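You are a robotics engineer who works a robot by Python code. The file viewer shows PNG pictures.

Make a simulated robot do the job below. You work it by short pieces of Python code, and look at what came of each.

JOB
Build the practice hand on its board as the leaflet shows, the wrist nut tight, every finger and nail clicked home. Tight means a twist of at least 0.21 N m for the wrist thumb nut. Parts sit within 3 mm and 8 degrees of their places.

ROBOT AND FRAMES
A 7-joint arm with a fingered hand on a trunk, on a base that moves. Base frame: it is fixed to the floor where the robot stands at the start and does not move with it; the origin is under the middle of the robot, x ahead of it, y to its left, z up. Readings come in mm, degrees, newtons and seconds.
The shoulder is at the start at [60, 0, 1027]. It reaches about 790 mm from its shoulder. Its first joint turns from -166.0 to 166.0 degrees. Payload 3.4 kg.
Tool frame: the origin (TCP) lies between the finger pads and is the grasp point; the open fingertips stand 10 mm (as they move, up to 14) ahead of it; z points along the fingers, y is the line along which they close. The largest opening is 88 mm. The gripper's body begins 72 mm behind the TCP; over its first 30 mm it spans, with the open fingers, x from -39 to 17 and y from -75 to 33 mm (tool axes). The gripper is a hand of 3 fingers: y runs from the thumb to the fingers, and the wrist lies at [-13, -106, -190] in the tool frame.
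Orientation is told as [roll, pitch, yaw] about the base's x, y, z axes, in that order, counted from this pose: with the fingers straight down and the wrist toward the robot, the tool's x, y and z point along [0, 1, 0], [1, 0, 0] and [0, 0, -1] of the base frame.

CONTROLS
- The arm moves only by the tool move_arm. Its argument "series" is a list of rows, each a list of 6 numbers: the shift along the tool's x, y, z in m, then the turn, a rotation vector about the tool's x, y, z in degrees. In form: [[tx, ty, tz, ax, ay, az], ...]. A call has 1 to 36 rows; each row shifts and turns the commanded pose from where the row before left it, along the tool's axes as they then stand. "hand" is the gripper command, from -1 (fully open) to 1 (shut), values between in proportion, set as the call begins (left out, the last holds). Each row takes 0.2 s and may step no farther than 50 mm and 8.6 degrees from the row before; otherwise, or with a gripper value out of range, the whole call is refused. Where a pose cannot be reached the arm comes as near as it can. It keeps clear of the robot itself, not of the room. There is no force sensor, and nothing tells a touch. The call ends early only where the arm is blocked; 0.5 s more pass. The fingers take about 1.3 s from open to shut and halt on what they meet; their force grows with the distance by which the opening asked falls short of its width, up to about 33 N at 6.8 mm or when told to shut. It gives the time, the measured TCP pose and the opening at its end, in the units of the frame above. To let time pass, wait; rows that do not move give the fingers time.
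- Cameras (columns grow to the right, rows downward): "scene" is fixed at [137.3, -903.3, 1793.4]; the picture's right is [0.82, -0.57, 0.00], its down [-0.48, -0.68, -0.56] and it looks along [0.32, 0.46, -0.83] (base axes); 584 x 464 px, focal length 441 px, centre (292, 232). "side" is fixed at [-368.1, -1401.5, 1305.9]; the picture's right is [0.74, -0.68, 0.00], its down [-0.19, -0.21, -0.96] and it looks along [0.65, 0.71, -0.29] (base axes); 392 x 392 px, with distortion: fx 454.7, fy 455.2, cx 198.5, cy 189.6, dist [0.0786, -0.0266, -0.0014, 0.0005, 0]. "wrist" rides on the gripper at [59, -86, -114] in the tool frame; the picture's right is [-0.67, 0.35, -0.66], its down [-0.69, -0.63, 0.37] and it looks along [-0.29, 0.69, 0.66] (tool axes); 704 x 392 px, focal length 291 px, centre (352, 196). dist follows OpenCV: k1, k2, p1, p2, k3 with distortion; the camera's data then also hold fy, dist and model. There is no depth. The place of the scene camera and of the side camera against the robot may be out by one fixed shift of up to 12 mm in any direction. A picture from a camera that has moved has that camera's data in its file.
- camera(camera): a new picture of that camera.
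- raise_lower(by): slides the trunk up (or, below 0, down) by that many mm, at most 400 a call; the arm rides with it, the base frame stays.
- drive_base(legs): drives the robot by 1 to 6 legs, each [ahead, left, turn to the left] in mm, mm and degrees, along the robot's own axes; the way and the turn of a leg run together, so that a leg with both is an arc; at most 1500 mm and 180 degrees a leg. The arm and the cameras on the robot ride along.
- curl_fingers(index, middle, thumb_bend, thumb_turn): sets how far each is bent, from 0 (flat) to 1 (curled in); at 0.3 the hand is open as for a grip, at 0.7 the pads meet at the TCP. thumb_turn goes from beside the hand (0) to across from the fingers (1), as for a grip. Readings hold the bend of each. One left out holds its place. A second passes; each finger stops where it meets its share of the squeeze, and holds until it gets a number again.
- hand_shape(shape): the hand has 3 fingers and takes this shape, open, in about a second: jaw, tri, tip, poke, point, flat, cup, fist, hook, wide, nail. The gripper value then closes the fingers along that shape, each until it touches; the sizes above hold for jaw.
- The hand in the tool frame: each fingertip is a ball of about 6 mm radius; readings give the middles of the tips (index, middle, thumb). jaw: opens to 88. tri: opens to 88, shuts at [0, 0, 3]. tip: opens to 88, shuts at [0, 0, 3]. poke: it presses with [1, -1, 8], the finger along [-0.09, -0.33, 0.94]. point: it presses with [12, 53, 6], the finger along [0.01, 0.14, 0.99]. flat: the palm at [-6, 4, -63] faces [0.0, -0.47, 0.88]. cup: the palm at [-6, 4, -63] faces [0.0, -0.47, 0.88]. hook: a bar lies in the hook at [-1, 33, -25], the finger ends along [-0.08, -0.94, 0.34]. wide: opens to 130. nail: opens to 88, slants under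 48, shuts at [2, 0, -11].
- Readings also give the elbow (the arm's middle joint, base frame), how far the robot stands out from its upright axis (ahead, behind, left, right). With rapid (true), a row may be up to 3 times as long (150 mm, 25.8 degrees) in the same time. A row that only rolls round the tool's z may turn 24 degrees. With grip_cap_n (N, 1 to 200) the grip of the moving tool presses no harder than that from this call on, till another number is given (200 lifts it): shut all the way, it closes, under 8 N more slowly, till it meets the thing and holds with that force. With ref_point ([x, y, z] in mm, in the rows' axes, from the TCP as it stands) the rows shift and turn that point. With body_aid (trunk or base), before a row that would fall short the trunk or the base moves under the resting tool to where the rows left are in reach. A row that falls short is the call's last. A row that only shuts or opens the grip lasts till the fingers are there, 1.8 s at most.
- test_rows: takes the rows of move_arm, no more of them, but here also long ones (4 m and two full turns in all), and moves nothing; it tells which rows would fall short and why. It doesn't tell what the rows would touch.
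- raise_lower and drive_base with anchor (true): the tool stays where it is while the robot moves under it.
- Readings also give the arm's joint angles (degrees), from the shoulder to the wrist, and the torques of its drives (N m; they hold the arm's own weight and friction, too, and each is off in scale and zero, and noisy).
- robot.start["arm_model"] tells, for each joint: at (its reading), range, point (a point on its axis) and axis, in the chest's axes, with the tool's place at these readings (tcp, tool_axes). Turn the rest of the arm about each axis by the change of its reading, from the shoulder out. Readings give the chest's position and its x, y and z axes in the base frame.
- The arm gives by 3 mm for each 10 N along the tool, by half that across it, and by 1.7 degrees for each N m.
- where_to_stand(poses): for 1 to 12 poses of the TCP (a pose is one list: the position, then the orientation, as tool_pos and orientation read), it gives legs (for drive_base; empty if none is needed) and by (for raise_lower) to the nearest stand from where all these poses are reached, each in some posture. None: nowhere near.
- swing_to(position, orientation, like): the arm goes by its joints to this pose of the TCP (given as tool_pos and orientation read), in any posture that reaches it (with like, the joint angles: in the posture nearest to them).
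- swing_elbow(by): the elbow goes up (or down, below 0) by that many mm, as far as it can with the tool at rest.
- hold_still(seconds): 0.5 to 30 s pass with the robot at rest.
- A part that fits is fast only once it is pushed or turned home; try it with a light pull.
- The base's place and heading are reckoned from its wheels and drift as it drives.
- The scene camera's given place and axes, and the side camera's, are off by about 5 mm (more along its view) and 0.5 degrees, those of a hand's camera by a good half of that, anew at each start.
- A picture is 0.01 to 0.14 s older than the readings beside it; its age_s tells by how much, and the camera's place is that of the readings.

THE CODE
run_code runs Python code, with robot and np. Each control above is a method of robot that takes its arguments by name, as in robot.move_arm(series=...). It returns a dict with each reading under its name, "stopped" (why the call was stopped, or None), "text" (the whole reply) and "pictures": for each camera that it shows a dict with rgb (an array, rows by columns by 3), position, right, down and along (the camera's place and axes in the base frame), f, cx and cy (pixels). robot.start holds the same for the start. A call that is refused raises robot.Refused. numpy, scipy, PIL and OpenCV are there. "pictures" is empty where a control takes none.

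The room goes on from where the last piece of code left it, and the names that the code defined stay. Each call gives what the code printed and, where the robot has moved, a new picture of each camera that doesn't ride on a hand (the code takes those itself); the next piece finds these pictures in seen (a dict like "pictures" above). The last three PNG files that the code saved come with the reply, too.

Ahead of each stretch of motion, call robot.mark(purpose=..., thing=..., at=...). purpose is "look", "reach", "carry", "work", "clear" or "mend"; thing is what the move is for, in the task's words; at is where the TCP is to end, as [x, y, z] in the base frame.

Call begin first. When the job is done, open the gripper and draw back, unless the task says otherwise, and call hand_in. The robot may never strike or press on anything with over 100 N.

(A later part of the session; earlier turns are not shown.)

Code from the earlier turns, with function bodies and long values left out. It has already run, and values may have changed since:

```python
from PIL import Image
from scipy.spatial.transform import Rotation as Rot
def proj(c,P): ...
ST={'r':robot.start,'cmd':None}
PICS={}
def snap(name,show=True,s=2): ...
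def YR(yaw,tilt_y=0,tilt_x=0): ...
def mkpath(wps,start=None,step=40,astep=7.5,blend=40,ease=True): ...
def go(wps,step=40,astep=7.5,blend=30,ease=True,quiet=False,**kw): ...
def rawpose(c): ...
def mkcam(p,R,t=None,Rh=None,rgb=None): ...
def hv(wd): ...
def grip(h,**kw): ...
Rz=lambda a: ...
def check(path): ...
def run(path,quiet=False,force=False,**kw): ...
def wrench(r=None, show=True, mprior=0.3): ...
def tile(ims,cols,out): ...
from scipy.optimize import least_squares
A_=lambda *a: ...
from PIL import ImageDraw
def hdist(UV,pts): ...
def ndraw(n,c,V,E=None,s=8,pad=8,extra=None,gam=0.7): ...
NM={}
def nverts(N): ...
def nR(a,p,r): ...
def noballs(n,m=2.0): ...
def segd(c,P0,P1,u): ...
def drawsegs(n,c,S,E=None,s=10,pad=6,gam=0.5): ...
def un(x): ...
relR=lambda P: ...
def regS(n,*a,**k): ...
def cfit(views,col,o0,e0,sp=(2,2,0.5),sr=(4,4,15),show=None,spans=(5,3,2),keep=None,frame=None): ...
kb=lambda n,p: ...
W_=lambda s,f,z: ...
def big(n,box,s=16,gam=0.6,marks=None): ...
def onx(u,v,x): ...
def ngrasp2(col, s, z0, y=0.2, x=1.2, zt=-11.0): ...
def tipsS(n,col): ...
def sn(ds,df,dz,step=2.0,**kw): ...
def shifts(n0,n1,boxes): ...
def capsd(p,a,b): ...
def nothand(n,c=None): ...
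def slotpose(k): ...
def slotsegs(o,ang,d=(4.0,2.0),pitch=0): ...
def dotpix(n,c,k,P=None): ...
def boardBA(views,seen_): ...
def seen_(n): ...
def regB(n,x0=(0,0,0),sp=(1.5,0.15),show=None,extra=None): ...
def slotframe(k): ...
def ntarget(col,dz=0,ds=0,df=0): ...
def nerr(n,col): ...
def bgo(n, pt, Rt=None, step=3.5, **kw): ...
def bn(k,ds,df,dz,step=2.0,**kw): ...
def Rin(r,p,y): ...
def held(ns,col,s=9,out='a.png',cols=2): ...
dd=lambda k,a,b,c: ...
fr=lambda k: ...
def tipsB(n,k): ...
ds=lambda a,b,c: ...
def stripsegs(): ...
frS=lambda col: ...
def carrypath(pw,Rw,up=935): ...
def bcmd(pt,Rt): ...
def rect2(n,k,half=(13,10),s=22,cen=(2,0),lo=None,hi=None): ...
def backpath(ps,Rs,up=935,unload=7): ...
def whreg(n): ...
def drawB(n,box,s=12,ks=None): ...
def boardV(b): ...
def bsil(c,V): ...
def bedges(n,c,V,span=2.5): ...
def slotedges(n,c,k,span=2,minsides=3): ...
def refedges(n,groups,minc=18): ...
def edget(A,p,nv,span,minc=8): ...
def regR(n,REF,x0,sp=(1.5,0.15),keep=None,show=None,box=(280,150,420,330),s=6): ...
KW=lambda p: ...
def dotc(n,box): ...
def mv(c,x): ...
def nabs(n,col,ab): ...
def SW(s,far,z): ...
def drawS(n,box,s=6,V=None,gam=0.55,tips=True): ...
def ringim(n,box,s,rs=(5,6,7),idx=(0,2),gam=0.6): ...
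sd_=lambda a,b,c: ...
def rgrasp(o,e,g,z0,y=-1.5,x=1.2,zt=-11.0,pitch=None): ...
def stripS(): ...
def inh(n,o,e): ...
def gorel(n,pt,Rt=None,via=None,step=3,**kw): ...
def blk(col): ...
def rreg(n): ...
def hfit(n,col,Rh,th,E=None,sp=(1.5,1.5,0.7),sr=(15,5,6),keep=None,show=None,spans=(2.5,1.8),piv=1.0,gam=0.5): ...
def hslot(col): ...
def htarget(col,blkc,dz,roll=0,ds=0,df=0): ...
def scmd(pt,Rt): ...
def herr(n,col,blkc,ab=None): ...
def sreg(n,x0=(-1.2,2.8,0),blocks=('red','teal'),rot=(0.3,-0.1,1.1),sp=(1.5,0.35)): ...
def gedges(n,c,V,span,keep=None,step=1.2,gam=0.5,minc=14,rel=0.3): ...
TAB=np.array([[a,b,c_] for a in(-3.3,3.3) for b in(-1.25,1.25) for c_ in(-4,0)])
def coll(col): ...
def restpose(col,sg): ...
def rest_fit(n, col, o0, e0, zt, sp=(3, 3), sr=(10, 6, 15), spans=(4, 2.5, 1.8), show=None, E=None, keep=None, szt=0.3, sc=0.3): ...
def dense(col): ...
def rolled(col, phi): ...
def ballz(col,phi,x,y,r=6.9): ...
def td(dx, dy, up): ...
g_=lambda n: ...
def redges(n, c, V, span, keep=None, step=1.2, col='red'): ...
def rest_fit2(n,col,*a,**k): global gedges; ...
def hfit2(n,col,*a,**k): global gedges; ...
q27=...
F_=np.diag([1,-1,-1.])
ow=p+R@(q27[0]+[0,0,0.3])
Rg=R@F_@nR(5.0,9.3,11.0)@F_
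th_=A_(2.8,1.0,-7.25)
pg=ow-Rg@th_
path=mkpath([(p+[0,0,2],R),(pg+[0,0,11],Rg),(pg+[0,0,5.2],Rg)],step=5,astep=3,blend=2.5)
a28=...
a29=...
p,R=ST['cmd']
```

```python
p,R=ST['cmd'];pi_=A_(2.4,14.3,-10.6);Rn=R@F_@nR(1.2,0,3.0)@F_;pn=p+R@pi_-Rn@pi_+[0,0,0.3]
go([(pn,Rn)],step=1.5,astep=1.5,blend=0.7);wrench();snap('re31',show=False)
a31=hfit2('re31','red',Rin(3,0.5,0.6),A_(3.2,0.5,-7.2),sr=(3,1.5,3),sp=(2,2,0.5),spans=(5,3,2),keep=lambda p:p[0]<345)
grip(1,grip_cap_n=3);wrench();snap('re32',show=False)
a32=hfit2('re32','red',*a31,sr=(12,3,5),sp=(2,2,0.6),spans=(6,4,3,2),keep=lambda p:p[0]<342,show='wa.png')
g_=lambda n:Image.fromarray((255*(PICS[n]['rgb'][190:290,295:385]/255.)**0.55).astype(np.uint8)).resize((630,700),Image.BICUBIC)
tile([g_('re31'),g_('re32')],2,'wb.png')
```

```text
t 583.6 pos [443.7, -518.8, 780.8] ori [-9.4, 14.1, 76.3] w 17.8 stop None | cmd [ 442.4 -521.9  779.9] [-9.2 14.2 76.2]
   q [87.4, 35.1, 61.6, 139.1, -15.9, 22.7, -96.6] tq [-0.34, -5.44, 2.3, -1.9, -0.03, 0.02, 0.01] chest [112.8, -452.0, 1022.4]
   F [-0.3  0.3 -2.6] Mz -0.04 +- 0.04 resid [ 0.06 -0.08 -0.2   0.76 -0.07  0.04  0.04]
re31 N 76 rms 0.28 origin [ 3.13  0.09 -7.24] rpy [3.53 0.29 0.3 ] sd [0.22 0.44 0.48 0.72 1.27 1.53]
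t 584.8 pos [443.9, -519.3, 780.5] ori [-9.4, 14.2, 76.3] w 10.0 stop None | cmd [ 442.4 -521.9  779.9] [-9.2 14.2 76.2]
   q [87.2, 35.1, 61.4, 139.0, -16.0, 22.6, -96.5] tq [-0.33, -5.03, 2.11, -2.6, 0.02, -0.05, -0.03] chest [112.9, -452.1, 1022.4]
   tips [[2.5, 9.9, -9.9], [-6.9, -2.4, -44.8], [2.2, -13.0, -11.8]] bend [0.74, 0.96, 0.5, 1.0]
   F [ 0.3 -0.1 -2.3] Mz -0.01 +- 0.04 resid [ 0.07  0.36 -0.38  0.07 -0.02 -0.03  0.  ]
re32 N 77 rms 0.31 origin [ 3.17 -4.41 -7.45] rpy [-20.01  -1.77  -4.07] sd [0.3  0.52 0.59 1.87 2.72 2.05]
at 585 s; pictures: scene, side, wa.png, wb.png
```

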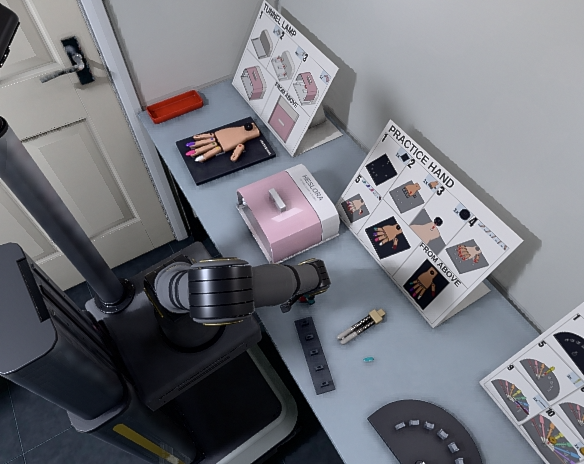

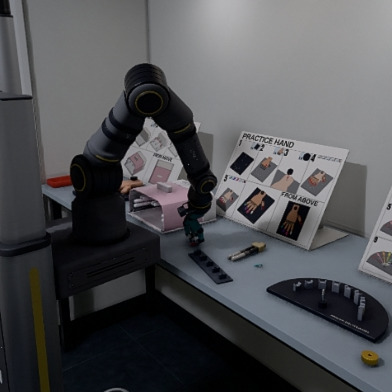

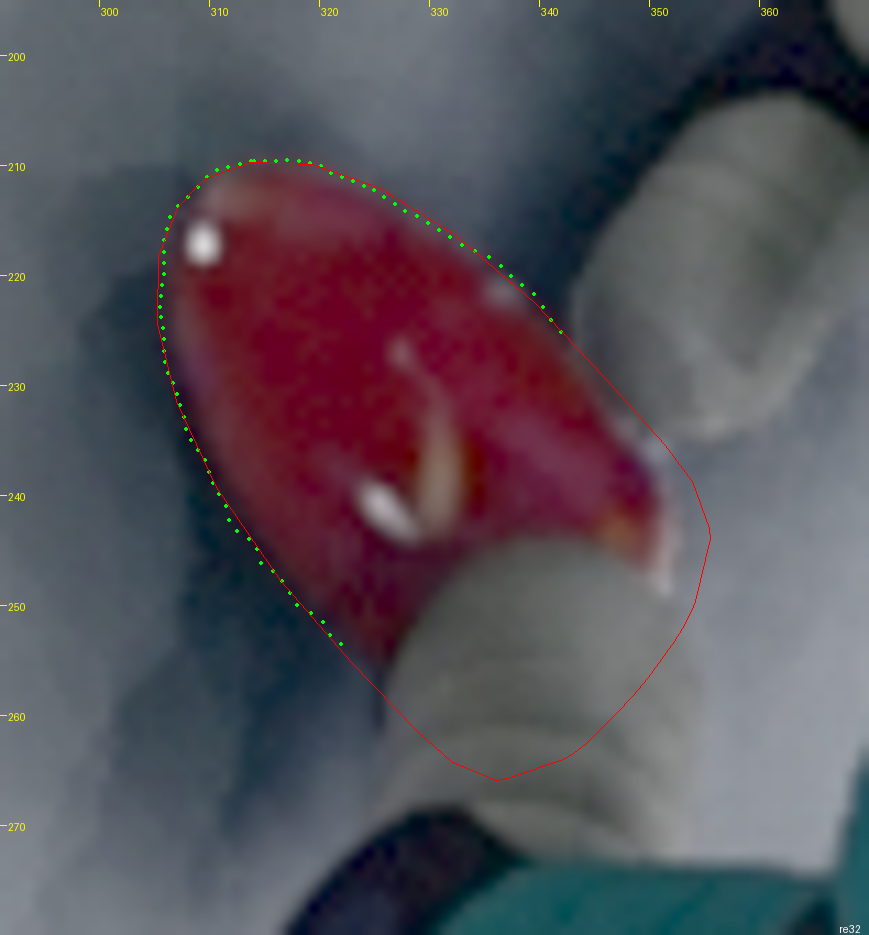

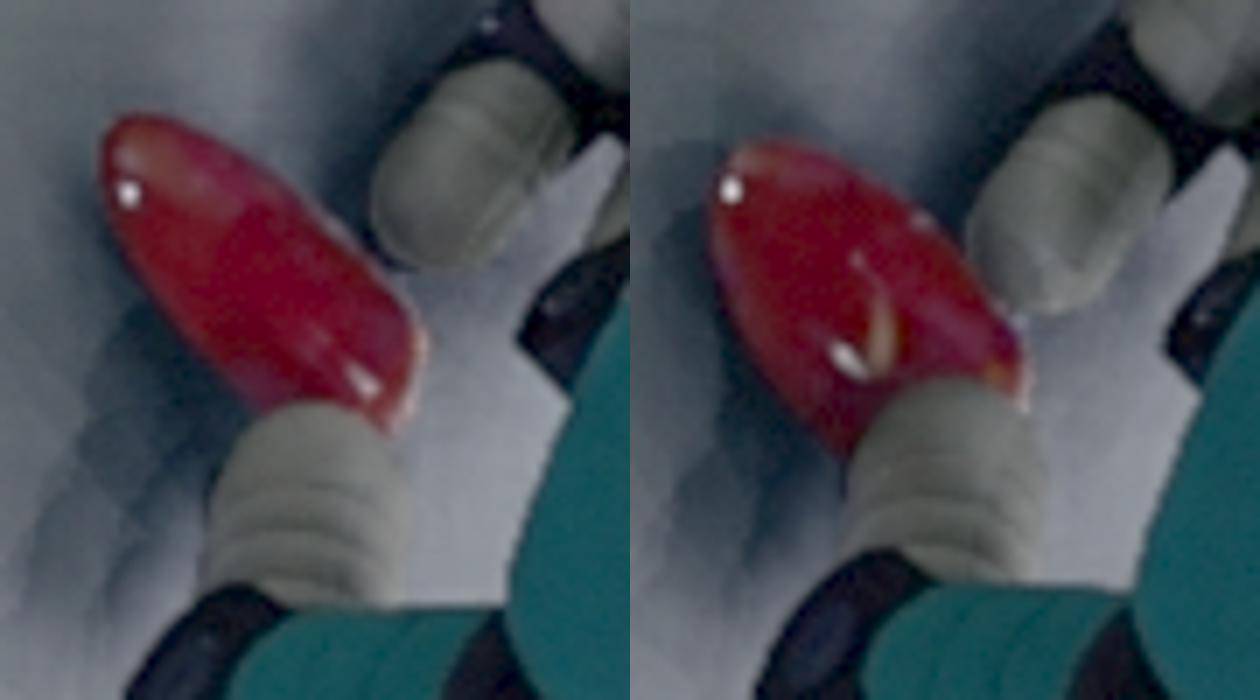

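```python
A=np.mean([PICS['re32']['rgb'][200:275,298:372].astype(float)]+[snap('tmp',show=False)['rgb'][200:275,298:372].astype(float) for i in range(3)],0)
def gridim(A,x0,y0,s,gam=0.55):
    im=Image.fromarray((255*np.clip(A/255,0,1)**gam).astype(np.uint8)).resize((A.shape[1]*s,A.shape[0]*s),Image.BICUBIC);d=ImageDraw.Draw(im)
    for x in range(-(-x0//10)*10,x0+A.shape[1],10):
        d.text(((x-x0)*s+2,0),str(x),fill=(255,255,0))
        for y in range(-(-y0//10)*10,y0+A.shape[0],10): d.ellipse([(x-x0)*s-1,(y-y0)*s-1,(x-x0)*s+1,(y-y0)*s+1],fill=(0,255,255))
    for y in range(-(-y0//10)*10,y0+A.shape[0],10): d.text((0,(y-y0)*s),str(y),fill=(255,255,0))
    return im
gridim(A,298,200,14).save('wb.png')
for r0 in (-10,-25):
    a32=hfit('re32','red',Rin(r0,-3,0),A_(4.5,-3.5,-7.3),sr=(15,8,8),sp=(2,2,0.7),spans=(4,3,2,1.5),show='wa.png')
```

```text
re32 N 88 rms 0.76 origin [ 5.89 -2.73 -7.67] rpy [-10.55  -3.28  11.98] sd [0.31 0.36 0.69 1.52 0.96 0.92]
re32 N 90 rms 0.88 origin [ 6.38 -2.81 -7.87] rpy [-8.83 -0.19 11.06] sd [0.28 0.18 0.69 1.41 1.22 0.85]
at 585 s; pictures: wb.png, wa.png
```

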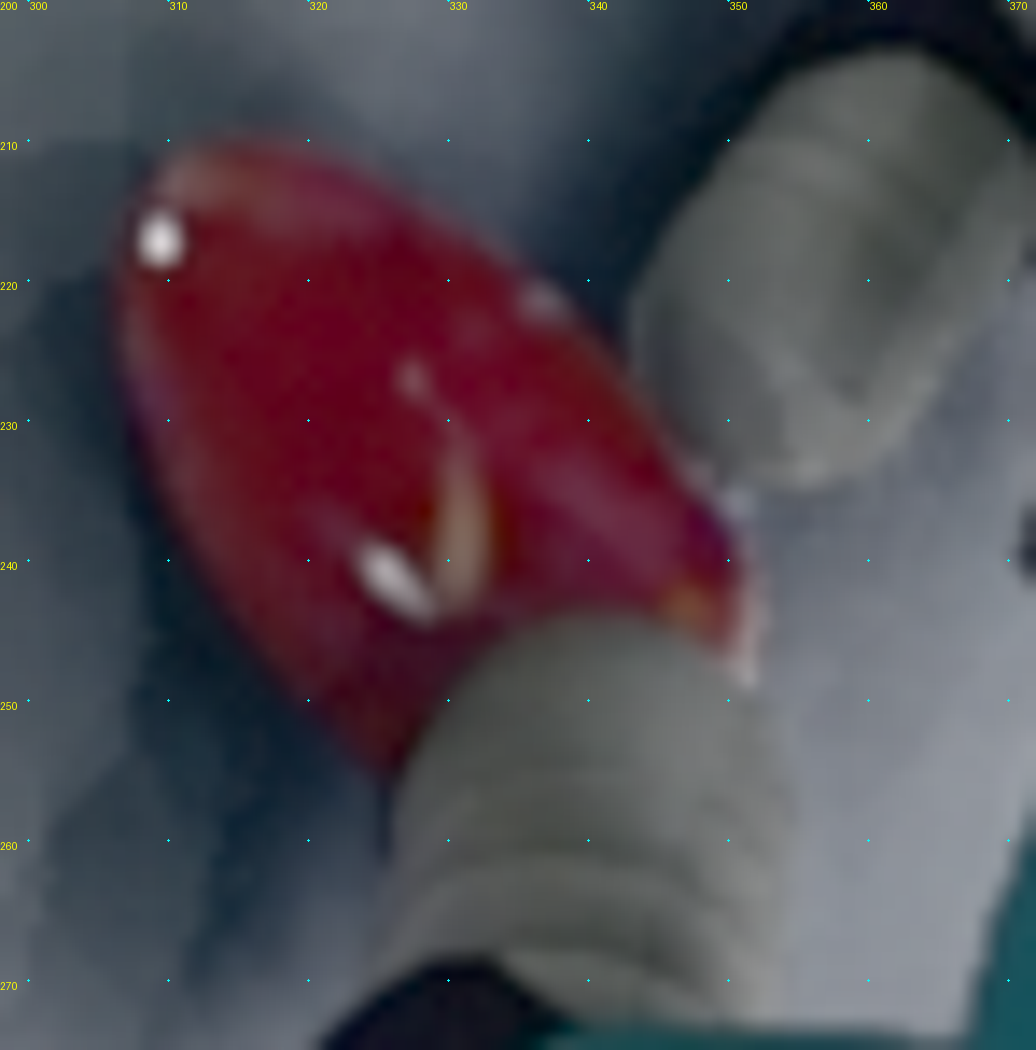

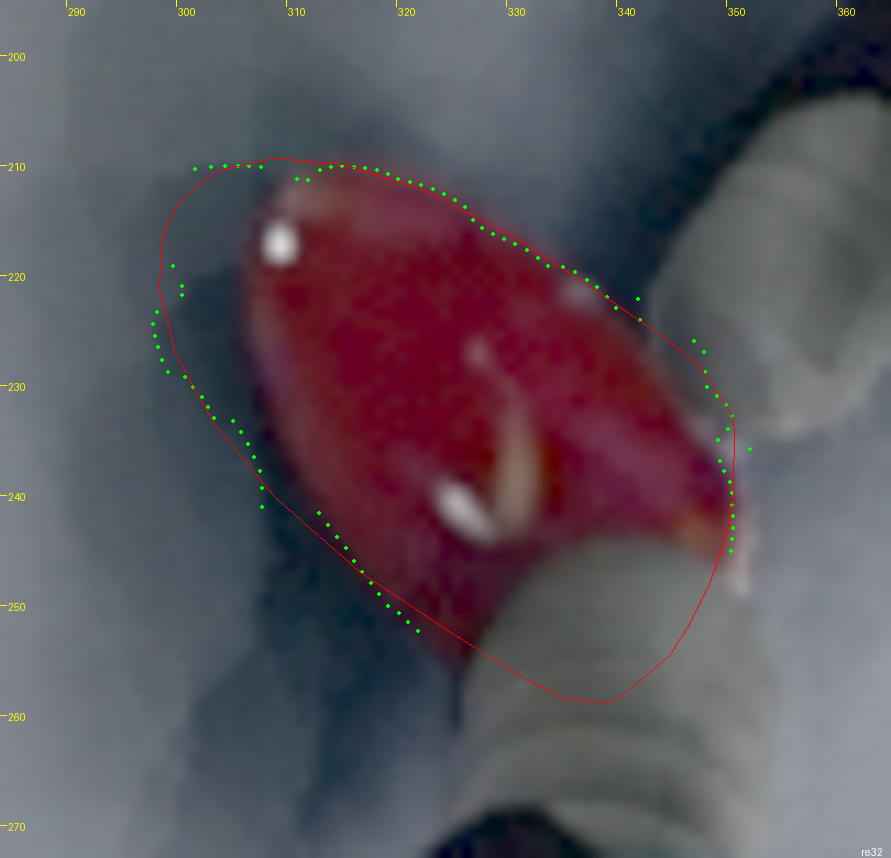

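```python
E32=[(306.2,220),(306,224),(307,230),(310,237),(314.5,244),(320,250.5),(325,256),(307.5,215.5),(310,211.8),(313,210.2),(317,209.8),(322,211),(327,214),(332.5,217.3),(337,220.3),(341,224.5),(344.5,229),(348,234),(351,238),(352.6,242),(352.5,246),(351.8,249)]
for r0,p0_,z0_ in ((-10,0,-7.3),(-25,0,-6),(-15,-8,-6),(-15,8,-6)):
    a32=hfit('re32','red',Rin(r0,p0_,0),A_(4,-3.5,z0_),E=E32,sr=(20,8,8),sp=(2,2,1.0),spans=(),show='wa.png' if p0_==0 else None)
print(PICS['re32']['tR'].T@[0,0,1],a31[1])
```

```text
re32 N 22 rms 0.33 origin [ 3.65 -4.07 -6.89] rpy [-12.99  -7.49   0.63] sd [0.39 0.5  0.95 2.02 1.55 1.5 ]
re32 N 22 rms 0.33 origin [ 3.24 -3.34 -5.9 ] rpy [-14.31  -6.84  -0.28] sd [0.36 0.26 0.97 2.08 1.74 1.39]
re32 N 22 rms 0.33 origin [ 3.29 -3.39 -5.98] rpy [-14.25  -7.03  -0.08] sd [0.49 0.44 0.94 2.13 1.65 1.46]
re32 N 22 rms 0.33 origin [ 3.21 -3.3  -5.85] rpy [-14.23  -6.71  -0.37] sd [0.26 0.4  0.97 2.04 1.67 1.54]
[-0.2 -0.2 -1. ] [ 3.1  0.1 -7.2]
at 585 s; pictures: wa.png
```

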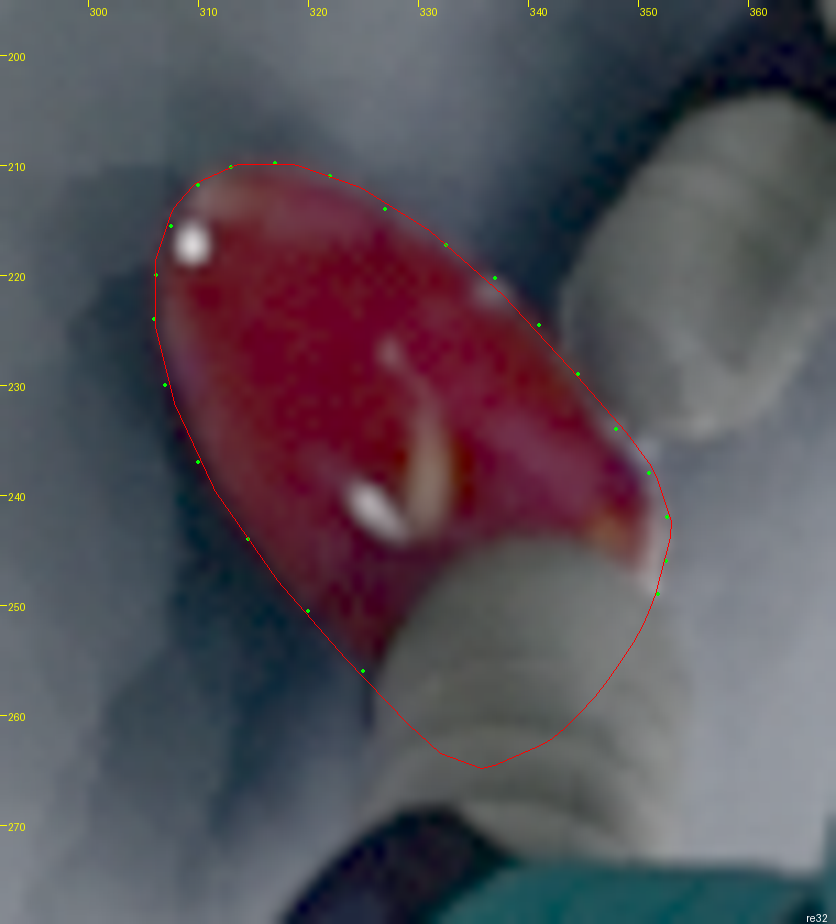

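```python
p,R=ST['cmd'];go([(p+[0,0,4.0],R)],step=1.5,blend=0.7);wrench();snap('re33',show=False);print(PICS['re33']['tips'],rawpose(PICS['re33'])[0],[rawpose(PICS[n])[0].round(1) for n in ('re30','re31','re32')])
def avg(n,box,k=2):
    x0,y0,x1,y1=box;return np.mean([PICS[n]['rgb'][y0:y1,x0:x1].astype(float)]+[snap('tmp',show=False)['rgb'][y0:y1,x0:x1].astype(float) for i in range(k)],0)
gridim(avg('re33',(295,195,375,275)),295,195,13).save('wb.png')
```

```text
t 586.2 pos [443.4, -521.0, 784.5] ori [-9.4, 14.2, 76.3] w 0.0 stop None | cmd [ 442.4 -521.9  783.9] [-9.2 14.2 76.2]
   q [88.4, 34.6, 62.7, 139.2, -15.4, 23.3, -96.7] tq [0.13, -5.53, 2.41, -2.3, 0.11, -0.1, -0.05] chest [112.8, -452.1, 1022.4]
   F [-0.1 -0.1 -0.6] Mz -0.02 +- 0.04 resid [ 0.53 -0.27 -0.08  0.42  0.07 -0.08 -0.02]
[[  2.9   7.8  -9.2]
 [ -6.9  -3.4 -38.9]
 [  1.2  -4.7 -12.3]] [ 443.2 -519.5  784.6] [array([ 444.8, -519.8,  779.9]), array([ 443.7, -519.4,  781. ]), array([ 443.9, -519.8,  780.6])]
at 586 s; pictures: scene, side, wb.png
```

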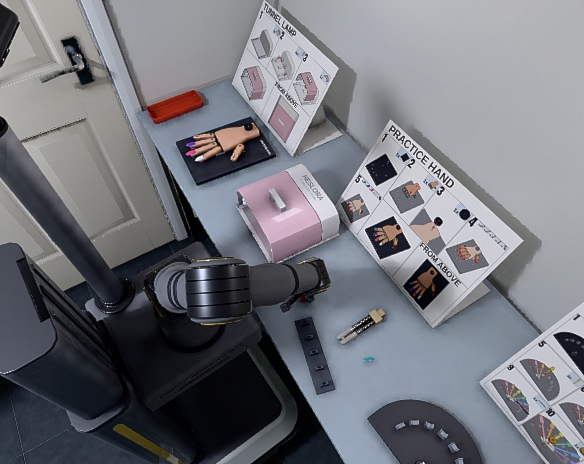

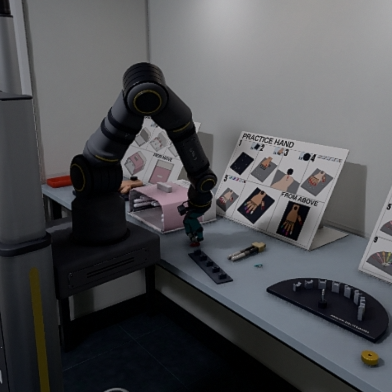

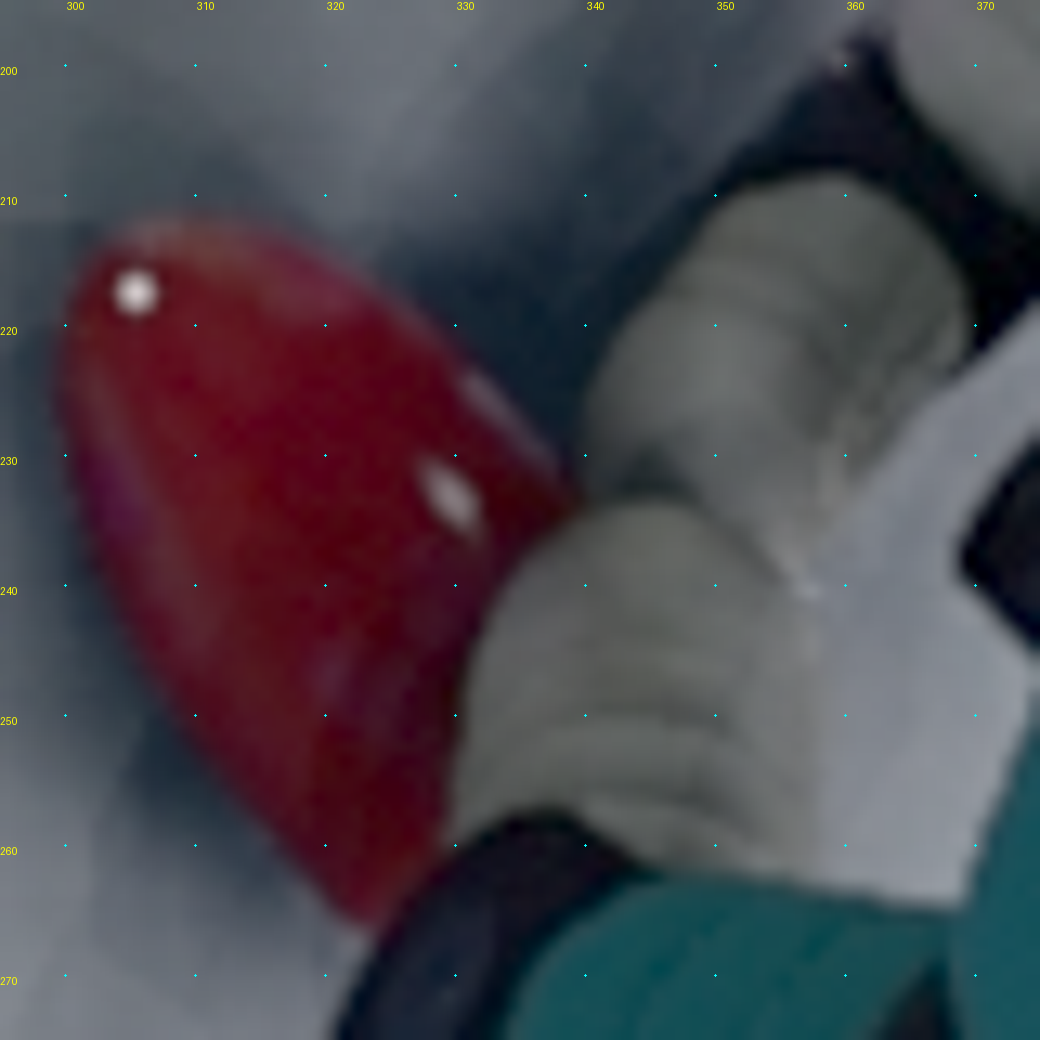

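```python
ZTK=781.5
def wfit(n,col,o0,e0,E=None,zt=None,szt=0.5,sp=(3,3),sr=(10,4,15),spans=(4,2.5,2),keep=None,show=None,edges=None):
    # pose of a nail lying on the table, in the frame of the raw tool pose of this picture (base frame)
    p,R=rawpose(PICS[n]);c=mkcam(p,R,rgb=PICS[n]['rgb']);V0=nverts(NM[col][0]);Vc=coll(col);kh=noballs(n,1.0);kp=lambda u:kh(u) and (keep is None or keep(u));x=np.zeros(7);zt=ZTK if zt is None else zt
    def un(x): return np.array(o0,float)+x[:3],nR(*(np.array(e0)+x[3:6]))
    for span in ([None] if E is not None else [])+list(spans):
        o,Rn=un(x)
        if span: E=redges(n,c,V0@Rn.T+o,span,keep=kp,col=col)
        def res(x):
            o,Rn=un(x);z=zt+x[6];return np.r_[hdist(proj(c,V0@Rn.T+o),np.array(E,float))/0.7,x[:2]/np.array(sp),x[3:6]/np.array(sr),x[6]/szt,((TAB@Rn.T+o)[:,2].min()-z)/0.3,((Vc@Rn.T+o)[:,2].min()-z)/0.3]
        s=least_squares(res,x,loss='soft_l1',f_scale=1.5);x=s.x
    o,Rn=un(x);e=np.array(e0)+x[3:6];T=PICS[n]['tips'][[0,2]]@R.T+p;Rf=Rz(e[0])
    with np.printoptions(precision=2,suppress=True):
        print(n,'N',len(E),'rms %.2f'%np.sqrt(np.mean(hdist(proj(c,V0@Rn.T+o),np.array(E,float))**2)),'o',o,'ypr',e,'table %.2f'%(zt+x[6]),'| in hand',(o-p)@R,Rot.from_matrix(F_@R.T@Rn).as_euler('xyz',degrees=True))
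        print('    tips (s,far,height)',(((T-[o[0],o[1],zt+x[6]])@Rf)*[1,-1,1]).round(1).tolist(),'raw-cmd',p-ST['cmd'][0])
    if show: ndraw(n,c,V0@Rn.T+o,np.array(E),11,pad=16,gam=0.55).save(show)
    return o,e
E33=[(299.3,224),(300,230),(302,237),(305,244),(309.5,251),(315,258),(321,265.5),(300,218.5),(303,214),(307,211.7),(312,211.3),(317,212.8),(323,216),(329,221),(334,226.5),(339,232)]
p,R=rawpose(PICS['re33']);w33=wfit('re33','red',p+R@[4,-4,-3],(165,10,-14),E=E33,spans=(),show='wa.png')
for n,o_,e_ in (('re31',(3.1,0.8,-6.3),(166,9,17)),('re27',(-2.2,-18.6,2.7),(166,9,17)),('re18',(2.7,0.9,-7.1),(166,9,17))):
    p,R=rawpose(PICS[n]);wfit(n,'red',p+R@o_,e_,keep=lambda u:u[0]<345)
```

```text
re33 N 16 rms 0.16 o [ 438.64 -522.74  786.18] ypr [160.16   9.6  -17.19] table 781.51 | in hand [ 3.53 -4.5  -1.05] [-29.73  -2.52 -10.88]
    tips (s,far,height) [[2.2, 13.8, 9.5], [-0.2, 2.6, 15.8]] raw-cmd [0.81 2.46 0.76]
re31 N 75 rms 0.29 o [ 440.54 -516.24  786.21] ypr [166.13   9.58  17.02] table 781.55 | in hand [ 2.84  0.94 -6.16] [2.92 0.13 0.34]
    tips (s,far,height) [[-0.0, 14.7, 5.2], [-0.4, -14.4, 14.4]] raw-cmd [ 1.31  2.59 -2.88]
re27 N 74 rms 0.20 o [ 439.94 -517.11  786.11] ypr [167.42   8.77  19.63] table 781.49 | in hand [ -1.87 -19.11   1.7 ] [20.    7.95  9.48]
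    tips (s,far,height) [[-0.3, 38.5, 17.6], [3.0, -0.8, 17.3]] raw-cmd [ 2.01 23.5   4.  ]
re18 N 90 rms 0.25 o [ 440.93 -516.32  786.27] ypr [166.45  10.28  15.47] table 781.56 | in hand [ 2.79  0.72 -7.35] [15.9   9.64  8.44]
    tips (s,far,height) [[-2.5, 18.3, 8.6], [0.9, -20.7, 8.0]] raw-cmd [ 0.97  4.04 -4.93]
at 586 s; pictures: wa.png
```

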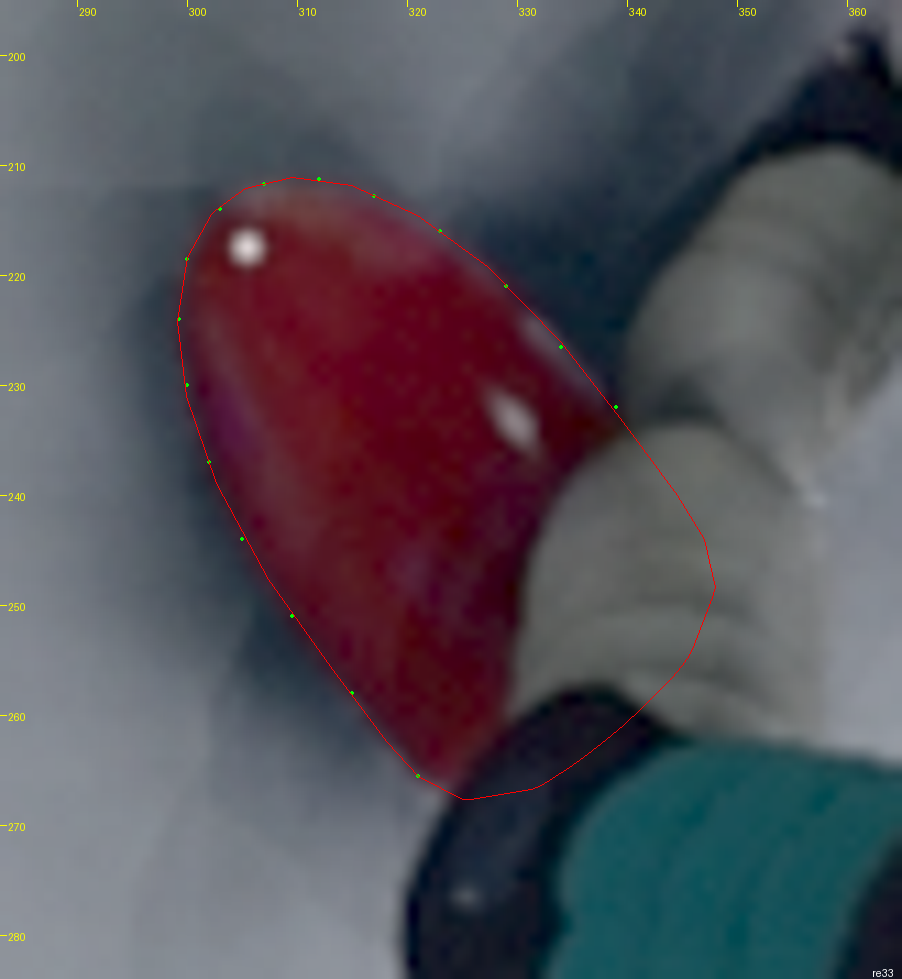

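```python
OFFW=A_(1.3,1.9,0.7)
def tipcmd(o,yaw,Rt,tip,s,far,h): return A_(o[0],o[1],ZTK)+Rz(yaw)@[s,-far,h]-Rt@tip-OFFW
def hR(yaw,pitch,roll): return nR(yaw-0.3,pitch,roll)@F_
o,e=w33;Rt=hR(164,6,3);thv=A_(1.7,-15.3,-11.6);p,R=ST['cmd']
W_=lambda s,far,h:tipcmd(o,162,Rt,thv,s,far,h)
robot.mark(purpose='mend',thing='lean the red nail toward the index',at=[float(v) for v in W_(3,2.7,13.3).round(0)])
run(mkpath([(p+[0,0,3.5],R),(W_(3,-2.3,19),Rt),(W_(3,-2.3,16.5),Rt)],step=3,astep=3,blend=1.5),hand=hv(17.5));snap('re34',show=False)
w34=wfit('re34','red',o,e,sr=(4,2,6),sp=(1.5,1.5),show='wa.png')
```

```text
t 588.0 pos [441.2, -511.4, 786.2] ori [-6.1, 2.9, 73.8] w 17.8 stop None | cmd [ 440.7 -512.6  785.2] [-6.   3.  73.7]
   q [95.9, 45.1, 64.3, 136.0, -12.2, 29.7, -101.8] tq [-0.55, -5.47, 3.05, -1.99, 0.13, 0.03, -0.04] chest [112.9, -452.2, 1022.3]
re34 N 76 rms 0.21 o [ 438.26 -526.57  786.1 ] ypr [156.47   8.78 -20.22] table 781.45 | in hand [ -0.29 -15.56   1.19] [-22.15   1.69 -10.72]
    tips (s,far,height) [[8.3, 30.6, 14.4], [4.1, 0.5, 16.0]] raw-cmd [1.51 1.15 1.31]
at 588 s; pictures: scene, side, wa.png
```

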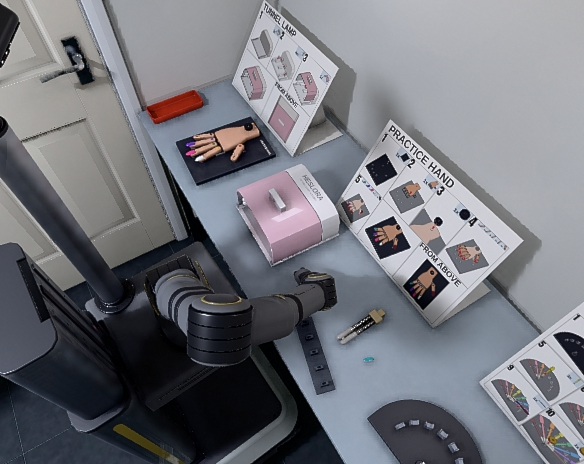

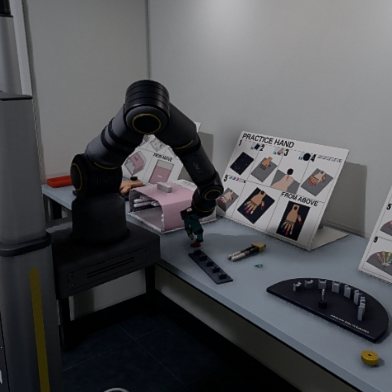

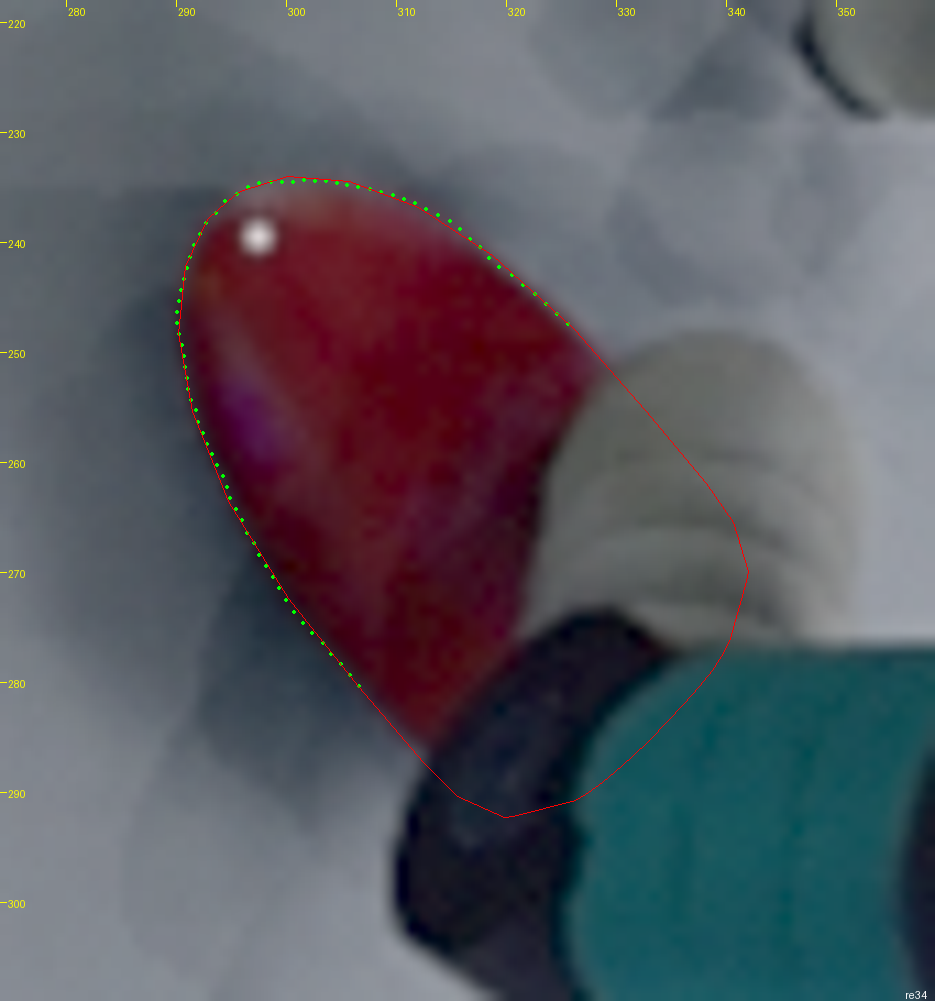

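```python
import inspect
c=snap('re35',s=2)
print(ST['cmd'][0],ST['r']['tool_pos'],ST['r']['fingertips'],ST['r']['width'])
o35,e35=wfit('re35','red',w34[0],w34[1],show='fit.png')
print(NM['red'],NM['teal'])
print(TAB)
```

```text
[ 440.7 -512.6  785.2] [441.2, -511.4, 786.2] [[2.8, 15.3, -10.5], [-6.9, -3.4, -38.9], [2.5, -15.1, -10.6]] 17.8
re35 N 76 rms 0.21 o [ 438.19 -526.66  786.18] ypr [156.5    8.37 -20.85] table 781.53 | in hand [ -0.26 -15.66   1.11] [-22.78   1.27 -10.63]
    tips (s,far,height) [[8.3, 30.7, 14.3], [4.1, 0.6, 16.0]] raw-cmd [1.51 1.15 1.31]
({'s': array([-7.5, -5.8, -3.6, -1.4,  3.1,  8. , 13. , 17. , 19.9, 21.9, 22.8]), 'a': array([5.1, 7.7, 8.6, 8.8, 8.8, 8.6, 7.9, 6.6, 5. , 3. , 1. ]), 't': array([2. , 3.6, 4.2, 4.3, 4.3, 4.3, 4.1, 3.7, 3.2, 2.3, 1.3]), 'e': array([-0.1, -0.1, -0.1, -0.1, -0.1, -0. ,  0.1,  0.3,  0.5,  0.6,  0.7]), 'lo': array([0.9, 1.6, 1.8, 1.9, 1.9, 1.8, 1.7, 1.4, 1. , 0.6, 0.2]), 'n': np.float64(1.9317633445868132), 'q': array([-7.6, 22.9,  8.8,  4.3, -0.1,  0.4,  2.4,  6.3,  0.8,  0.7,  1.9,  1.9, -0.1])}, array([ 367.6, -589.5,  790.5]), array([[-0.8, -0.3, -0.4],
       [ 0.3, -0.9,  0.1],
       [-0.5,  0. ,  0.9]])) ({'s': array([-7.6, -6.2, -4.4, -2.5,  0.8,  4.7,  8.5, 11.6, 13.9, 15.4, 16.1]), 'a': array([3.2, 4.9, 5.5, 5.6, 5.6, 5.4, 4.9, 4.1, 3. , 1.8, 0.6]), 't': array([ 2.2,  3.9,  4.5,  4.6,  4.6,  4.4,  3.9,  3.1,  2. ,  1. , -0. ]), 'e': array([-0.2, -0.3, -0.3, -0.3, -0.3, -0.3, -0.3, -0.3, -0.3, -0.4, -0.4]), 'lo': array([0.7, 1.2, 1.4, 1.4, 1.4, 1.4, 1.2, 1. , 0.8, 0.5, 0.1]), 'n': np.float64(1.7405815754110316), 'q': array([-7.8, 16.2,  5.6,  4.6, -0.3,  0.4,  2.2,  5.3,  1.2, -0.4,  1.7,  1.4, -0.2])}, array([ 367. , -642.3,  798. ]), array([[-0.9, -0.3,  0. ],
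       [ 0.3, -0.9,  0. ],
       [ 0. ,  0. ,  1. ]]))
[[-3.3 -1.2 -4. ]
 [-3.3 -1.2  0. ]
 [-3.3  1.2 -4. ]
 [-3.3  1.2  0. ]
 [ 3.3 -1.2 -4. ]
 [ 3.3 -1.2  0. ]
 [ 3.3  1.2 -4. ]
 [ 3.3  1.2  0. ]]
at 588 s; pictures: re35.png, fit.png
```

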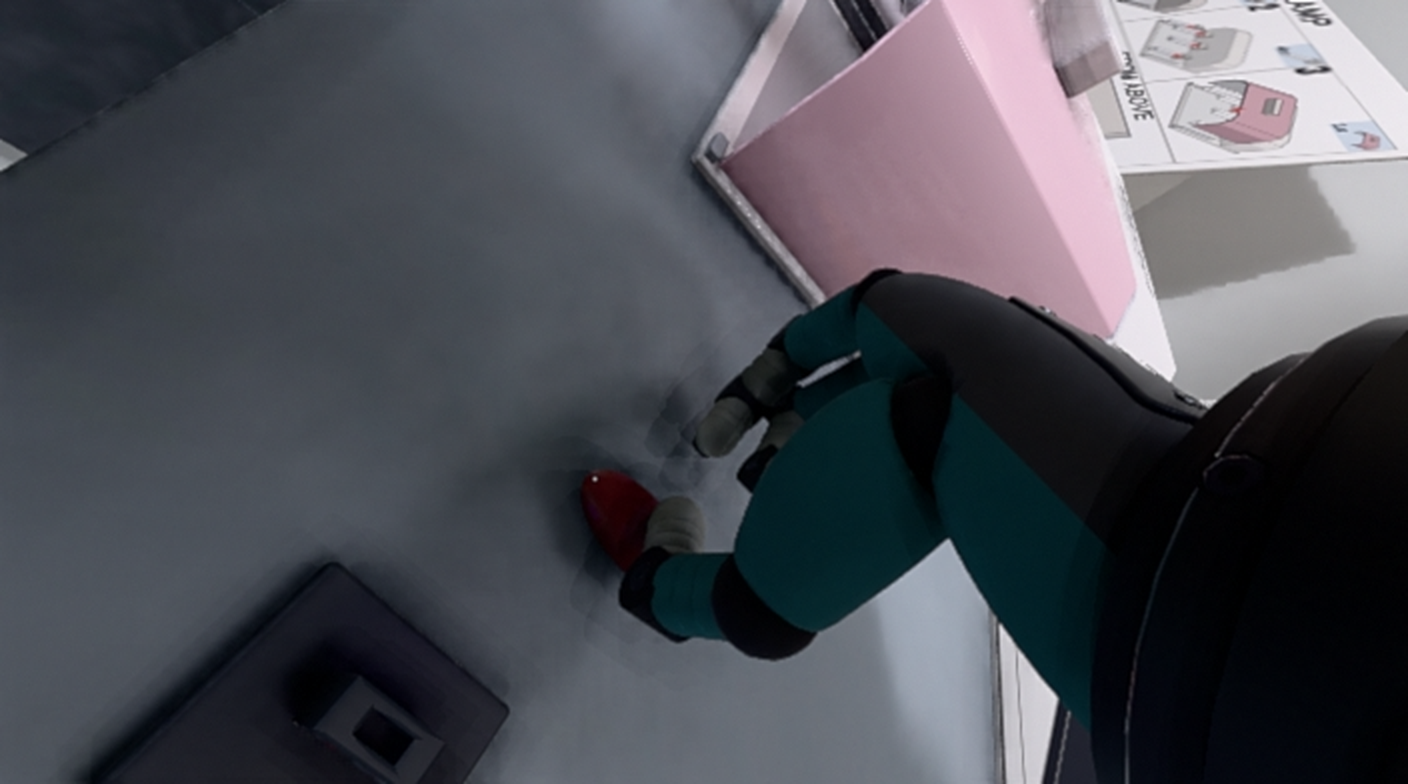

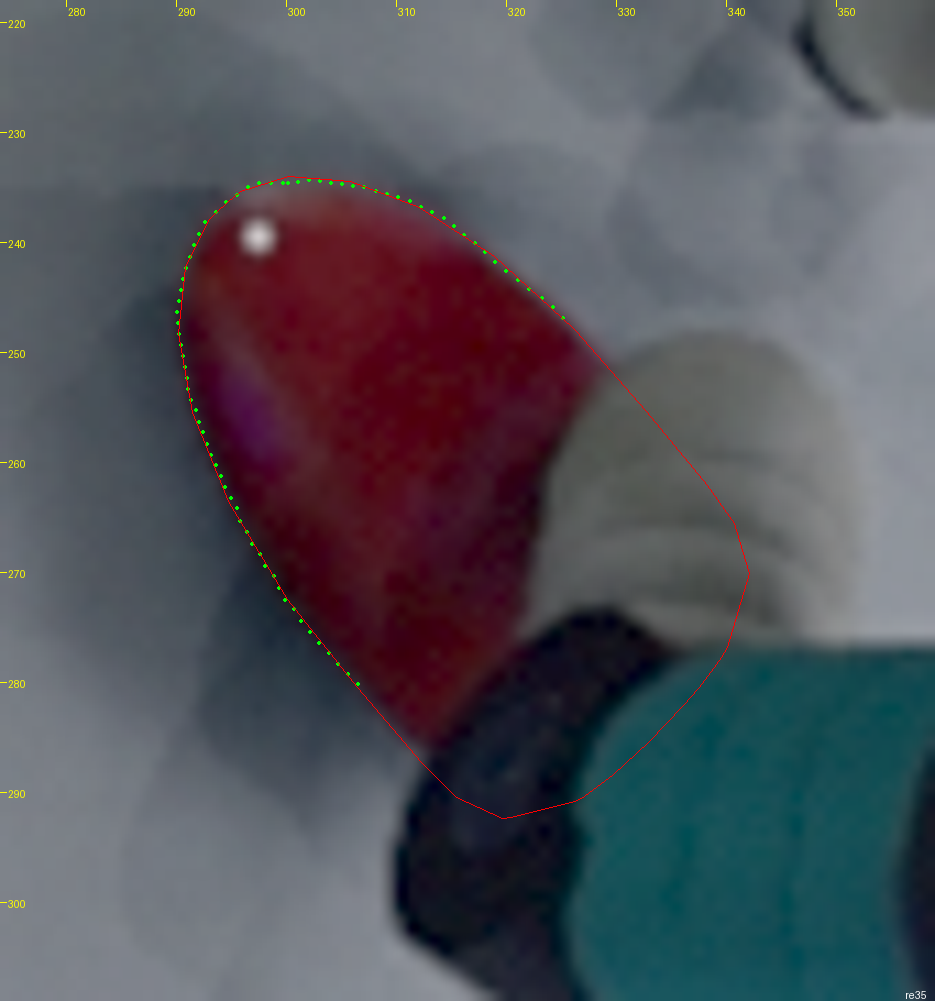

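```python
Rt=ST['cmd'][1];thv=np.array(ST['r']['fingertips'][2]);print(thv,OFFW)
Wr=lambda s,far,h:tipcmd(o35,156.5,Rt,thv,s,far,h)
robot.mark(purpose='mend',thing='red nail',at=Wr(4,2.7,13.3).round(1).tolist())
run([(Wr(4,-2.3,15.8),Rt),(Wr(4,-2.3,14.3),Rt),(Wr(4,-2.3,13.3),Rt)])
wrench()
c=snap('re36',show=False)
o36,e36=wfit('re36','red',o35,e35,show='fit.png')
```

```text
[  2.5 -15.1 -10.6] [1.3 1.9 0.7]
t 588.9 pos [440.0, -513.9, 783.5] ori [-6.1, 2.9, 73.7] w 17.8 stop None | cmd [ 439.8 -516.1  783. ] [-6.   3.  73.7]
   q [95.8, 45.4, 63.7, 135.9, -12.6, 29.6, -102.1] tq [-0.7, -5.45, 3.07, -2.14, 0.16, 0.03, 0.03] chest [112.9, -452.2, 1022.3]
   F [ 0.5  0.7 -1.7] Mz -0.05 +- 0.06 resid [-0.3   0.4  -0.21  0.04  0.03 -0.04  0.05]
re36 N 73 rms 0.20 o [ 437.85 -526.41  786.23] ypr [160.06  10.29 -15.29] table 781.53 | in hand [ -1.18 -12.55  -2.02] [-17.7    3.6   -6.81]
    tips (s,far,height) [[6.6, 27.8, 11.3], [4.4, -2.4, 13.0]] raw-cmd [0.57 1.91 0.43]
at 589 s; pictures: scene, side, fit.png
```

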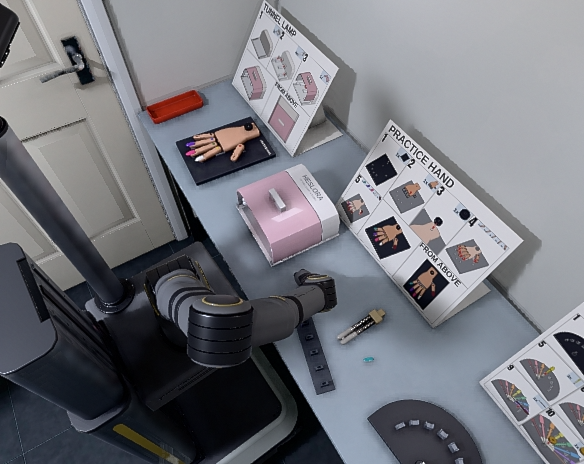

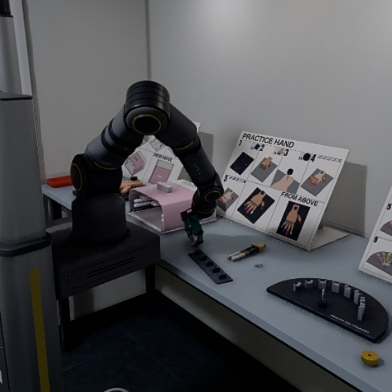

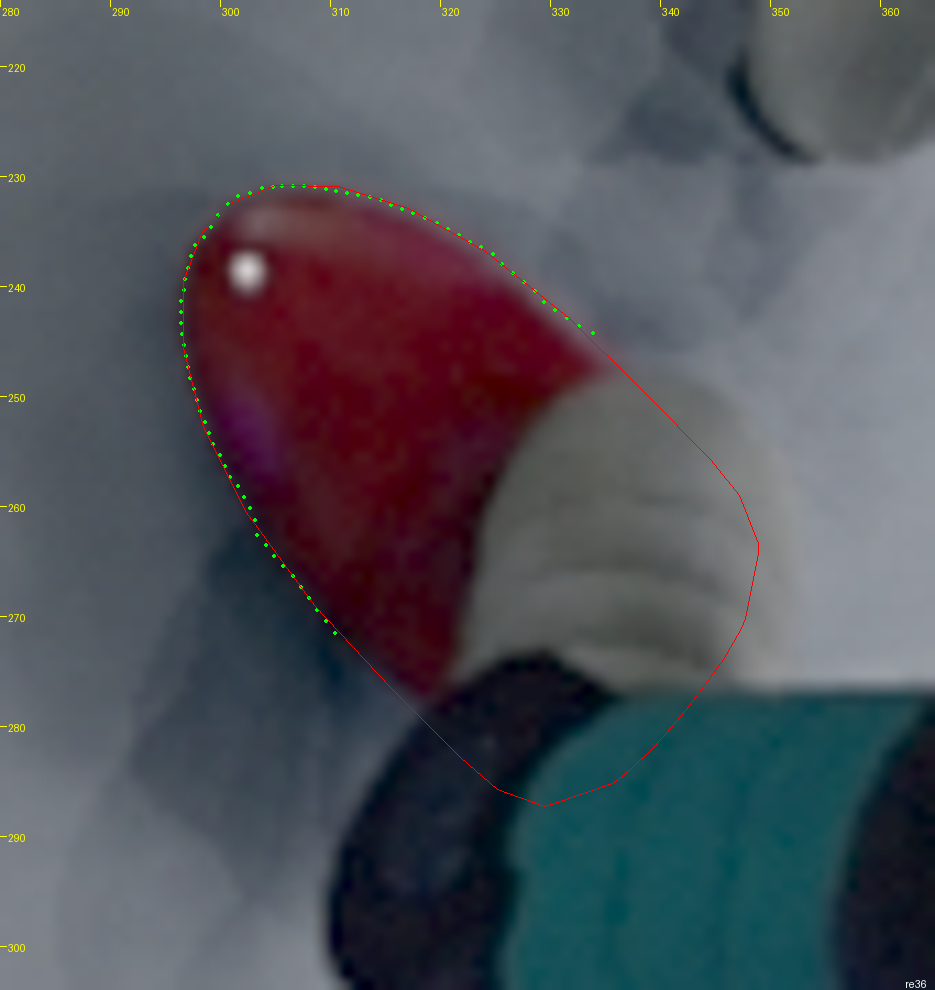

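```python
run([(Wr(4,-0.6,13.3),Rt),(Wr(4,1.1,13.3),Rt),(Wr(4,2.7,13.3),Rt)])
wrench()
c=snap('re37',show=False)
o37,e37=wfit('re37','red',o36,(160,10,0),show='fit.png')
```

```text
t 589.9 pos [442.4, -509.9, 783.5] ori [-6.1, 2.9, 74.0] w 17.9 stop None | cmd [ 441.8 -511.5  783. ] [-6.   3.  73.7]
   q [95.0, 45.3, 63.8, 136.1, -12.4, 29.0, -101.5] tq [-0.62, -5.44, 3.07, -2.33, 0.17, 0.05, 0.02] chest [112.9, -452.2, 1022.3]
   F [ 0.3  0.3 -0.9] Mz -0.03 +- 0.06 resid [-0.22  0.39 -0.21 -0.14  0.04 -0.01  0.04]
re37 N 64 rms 0.18 o [ 439.68 -522.57  786.09] ypr [166.93   4.68  28.64] table 781.52 | in hand [ -0.6  -13.24  -1.93] [25.25 -1.69  5.01]
    tips (s,far,height) [[2.8, 29.1, 11.3], [3.0, -1.1, 14.4]] raw-cmd [1.1  1.68 0.39]
at 590 s; pictures: scene, side, fit.png
```

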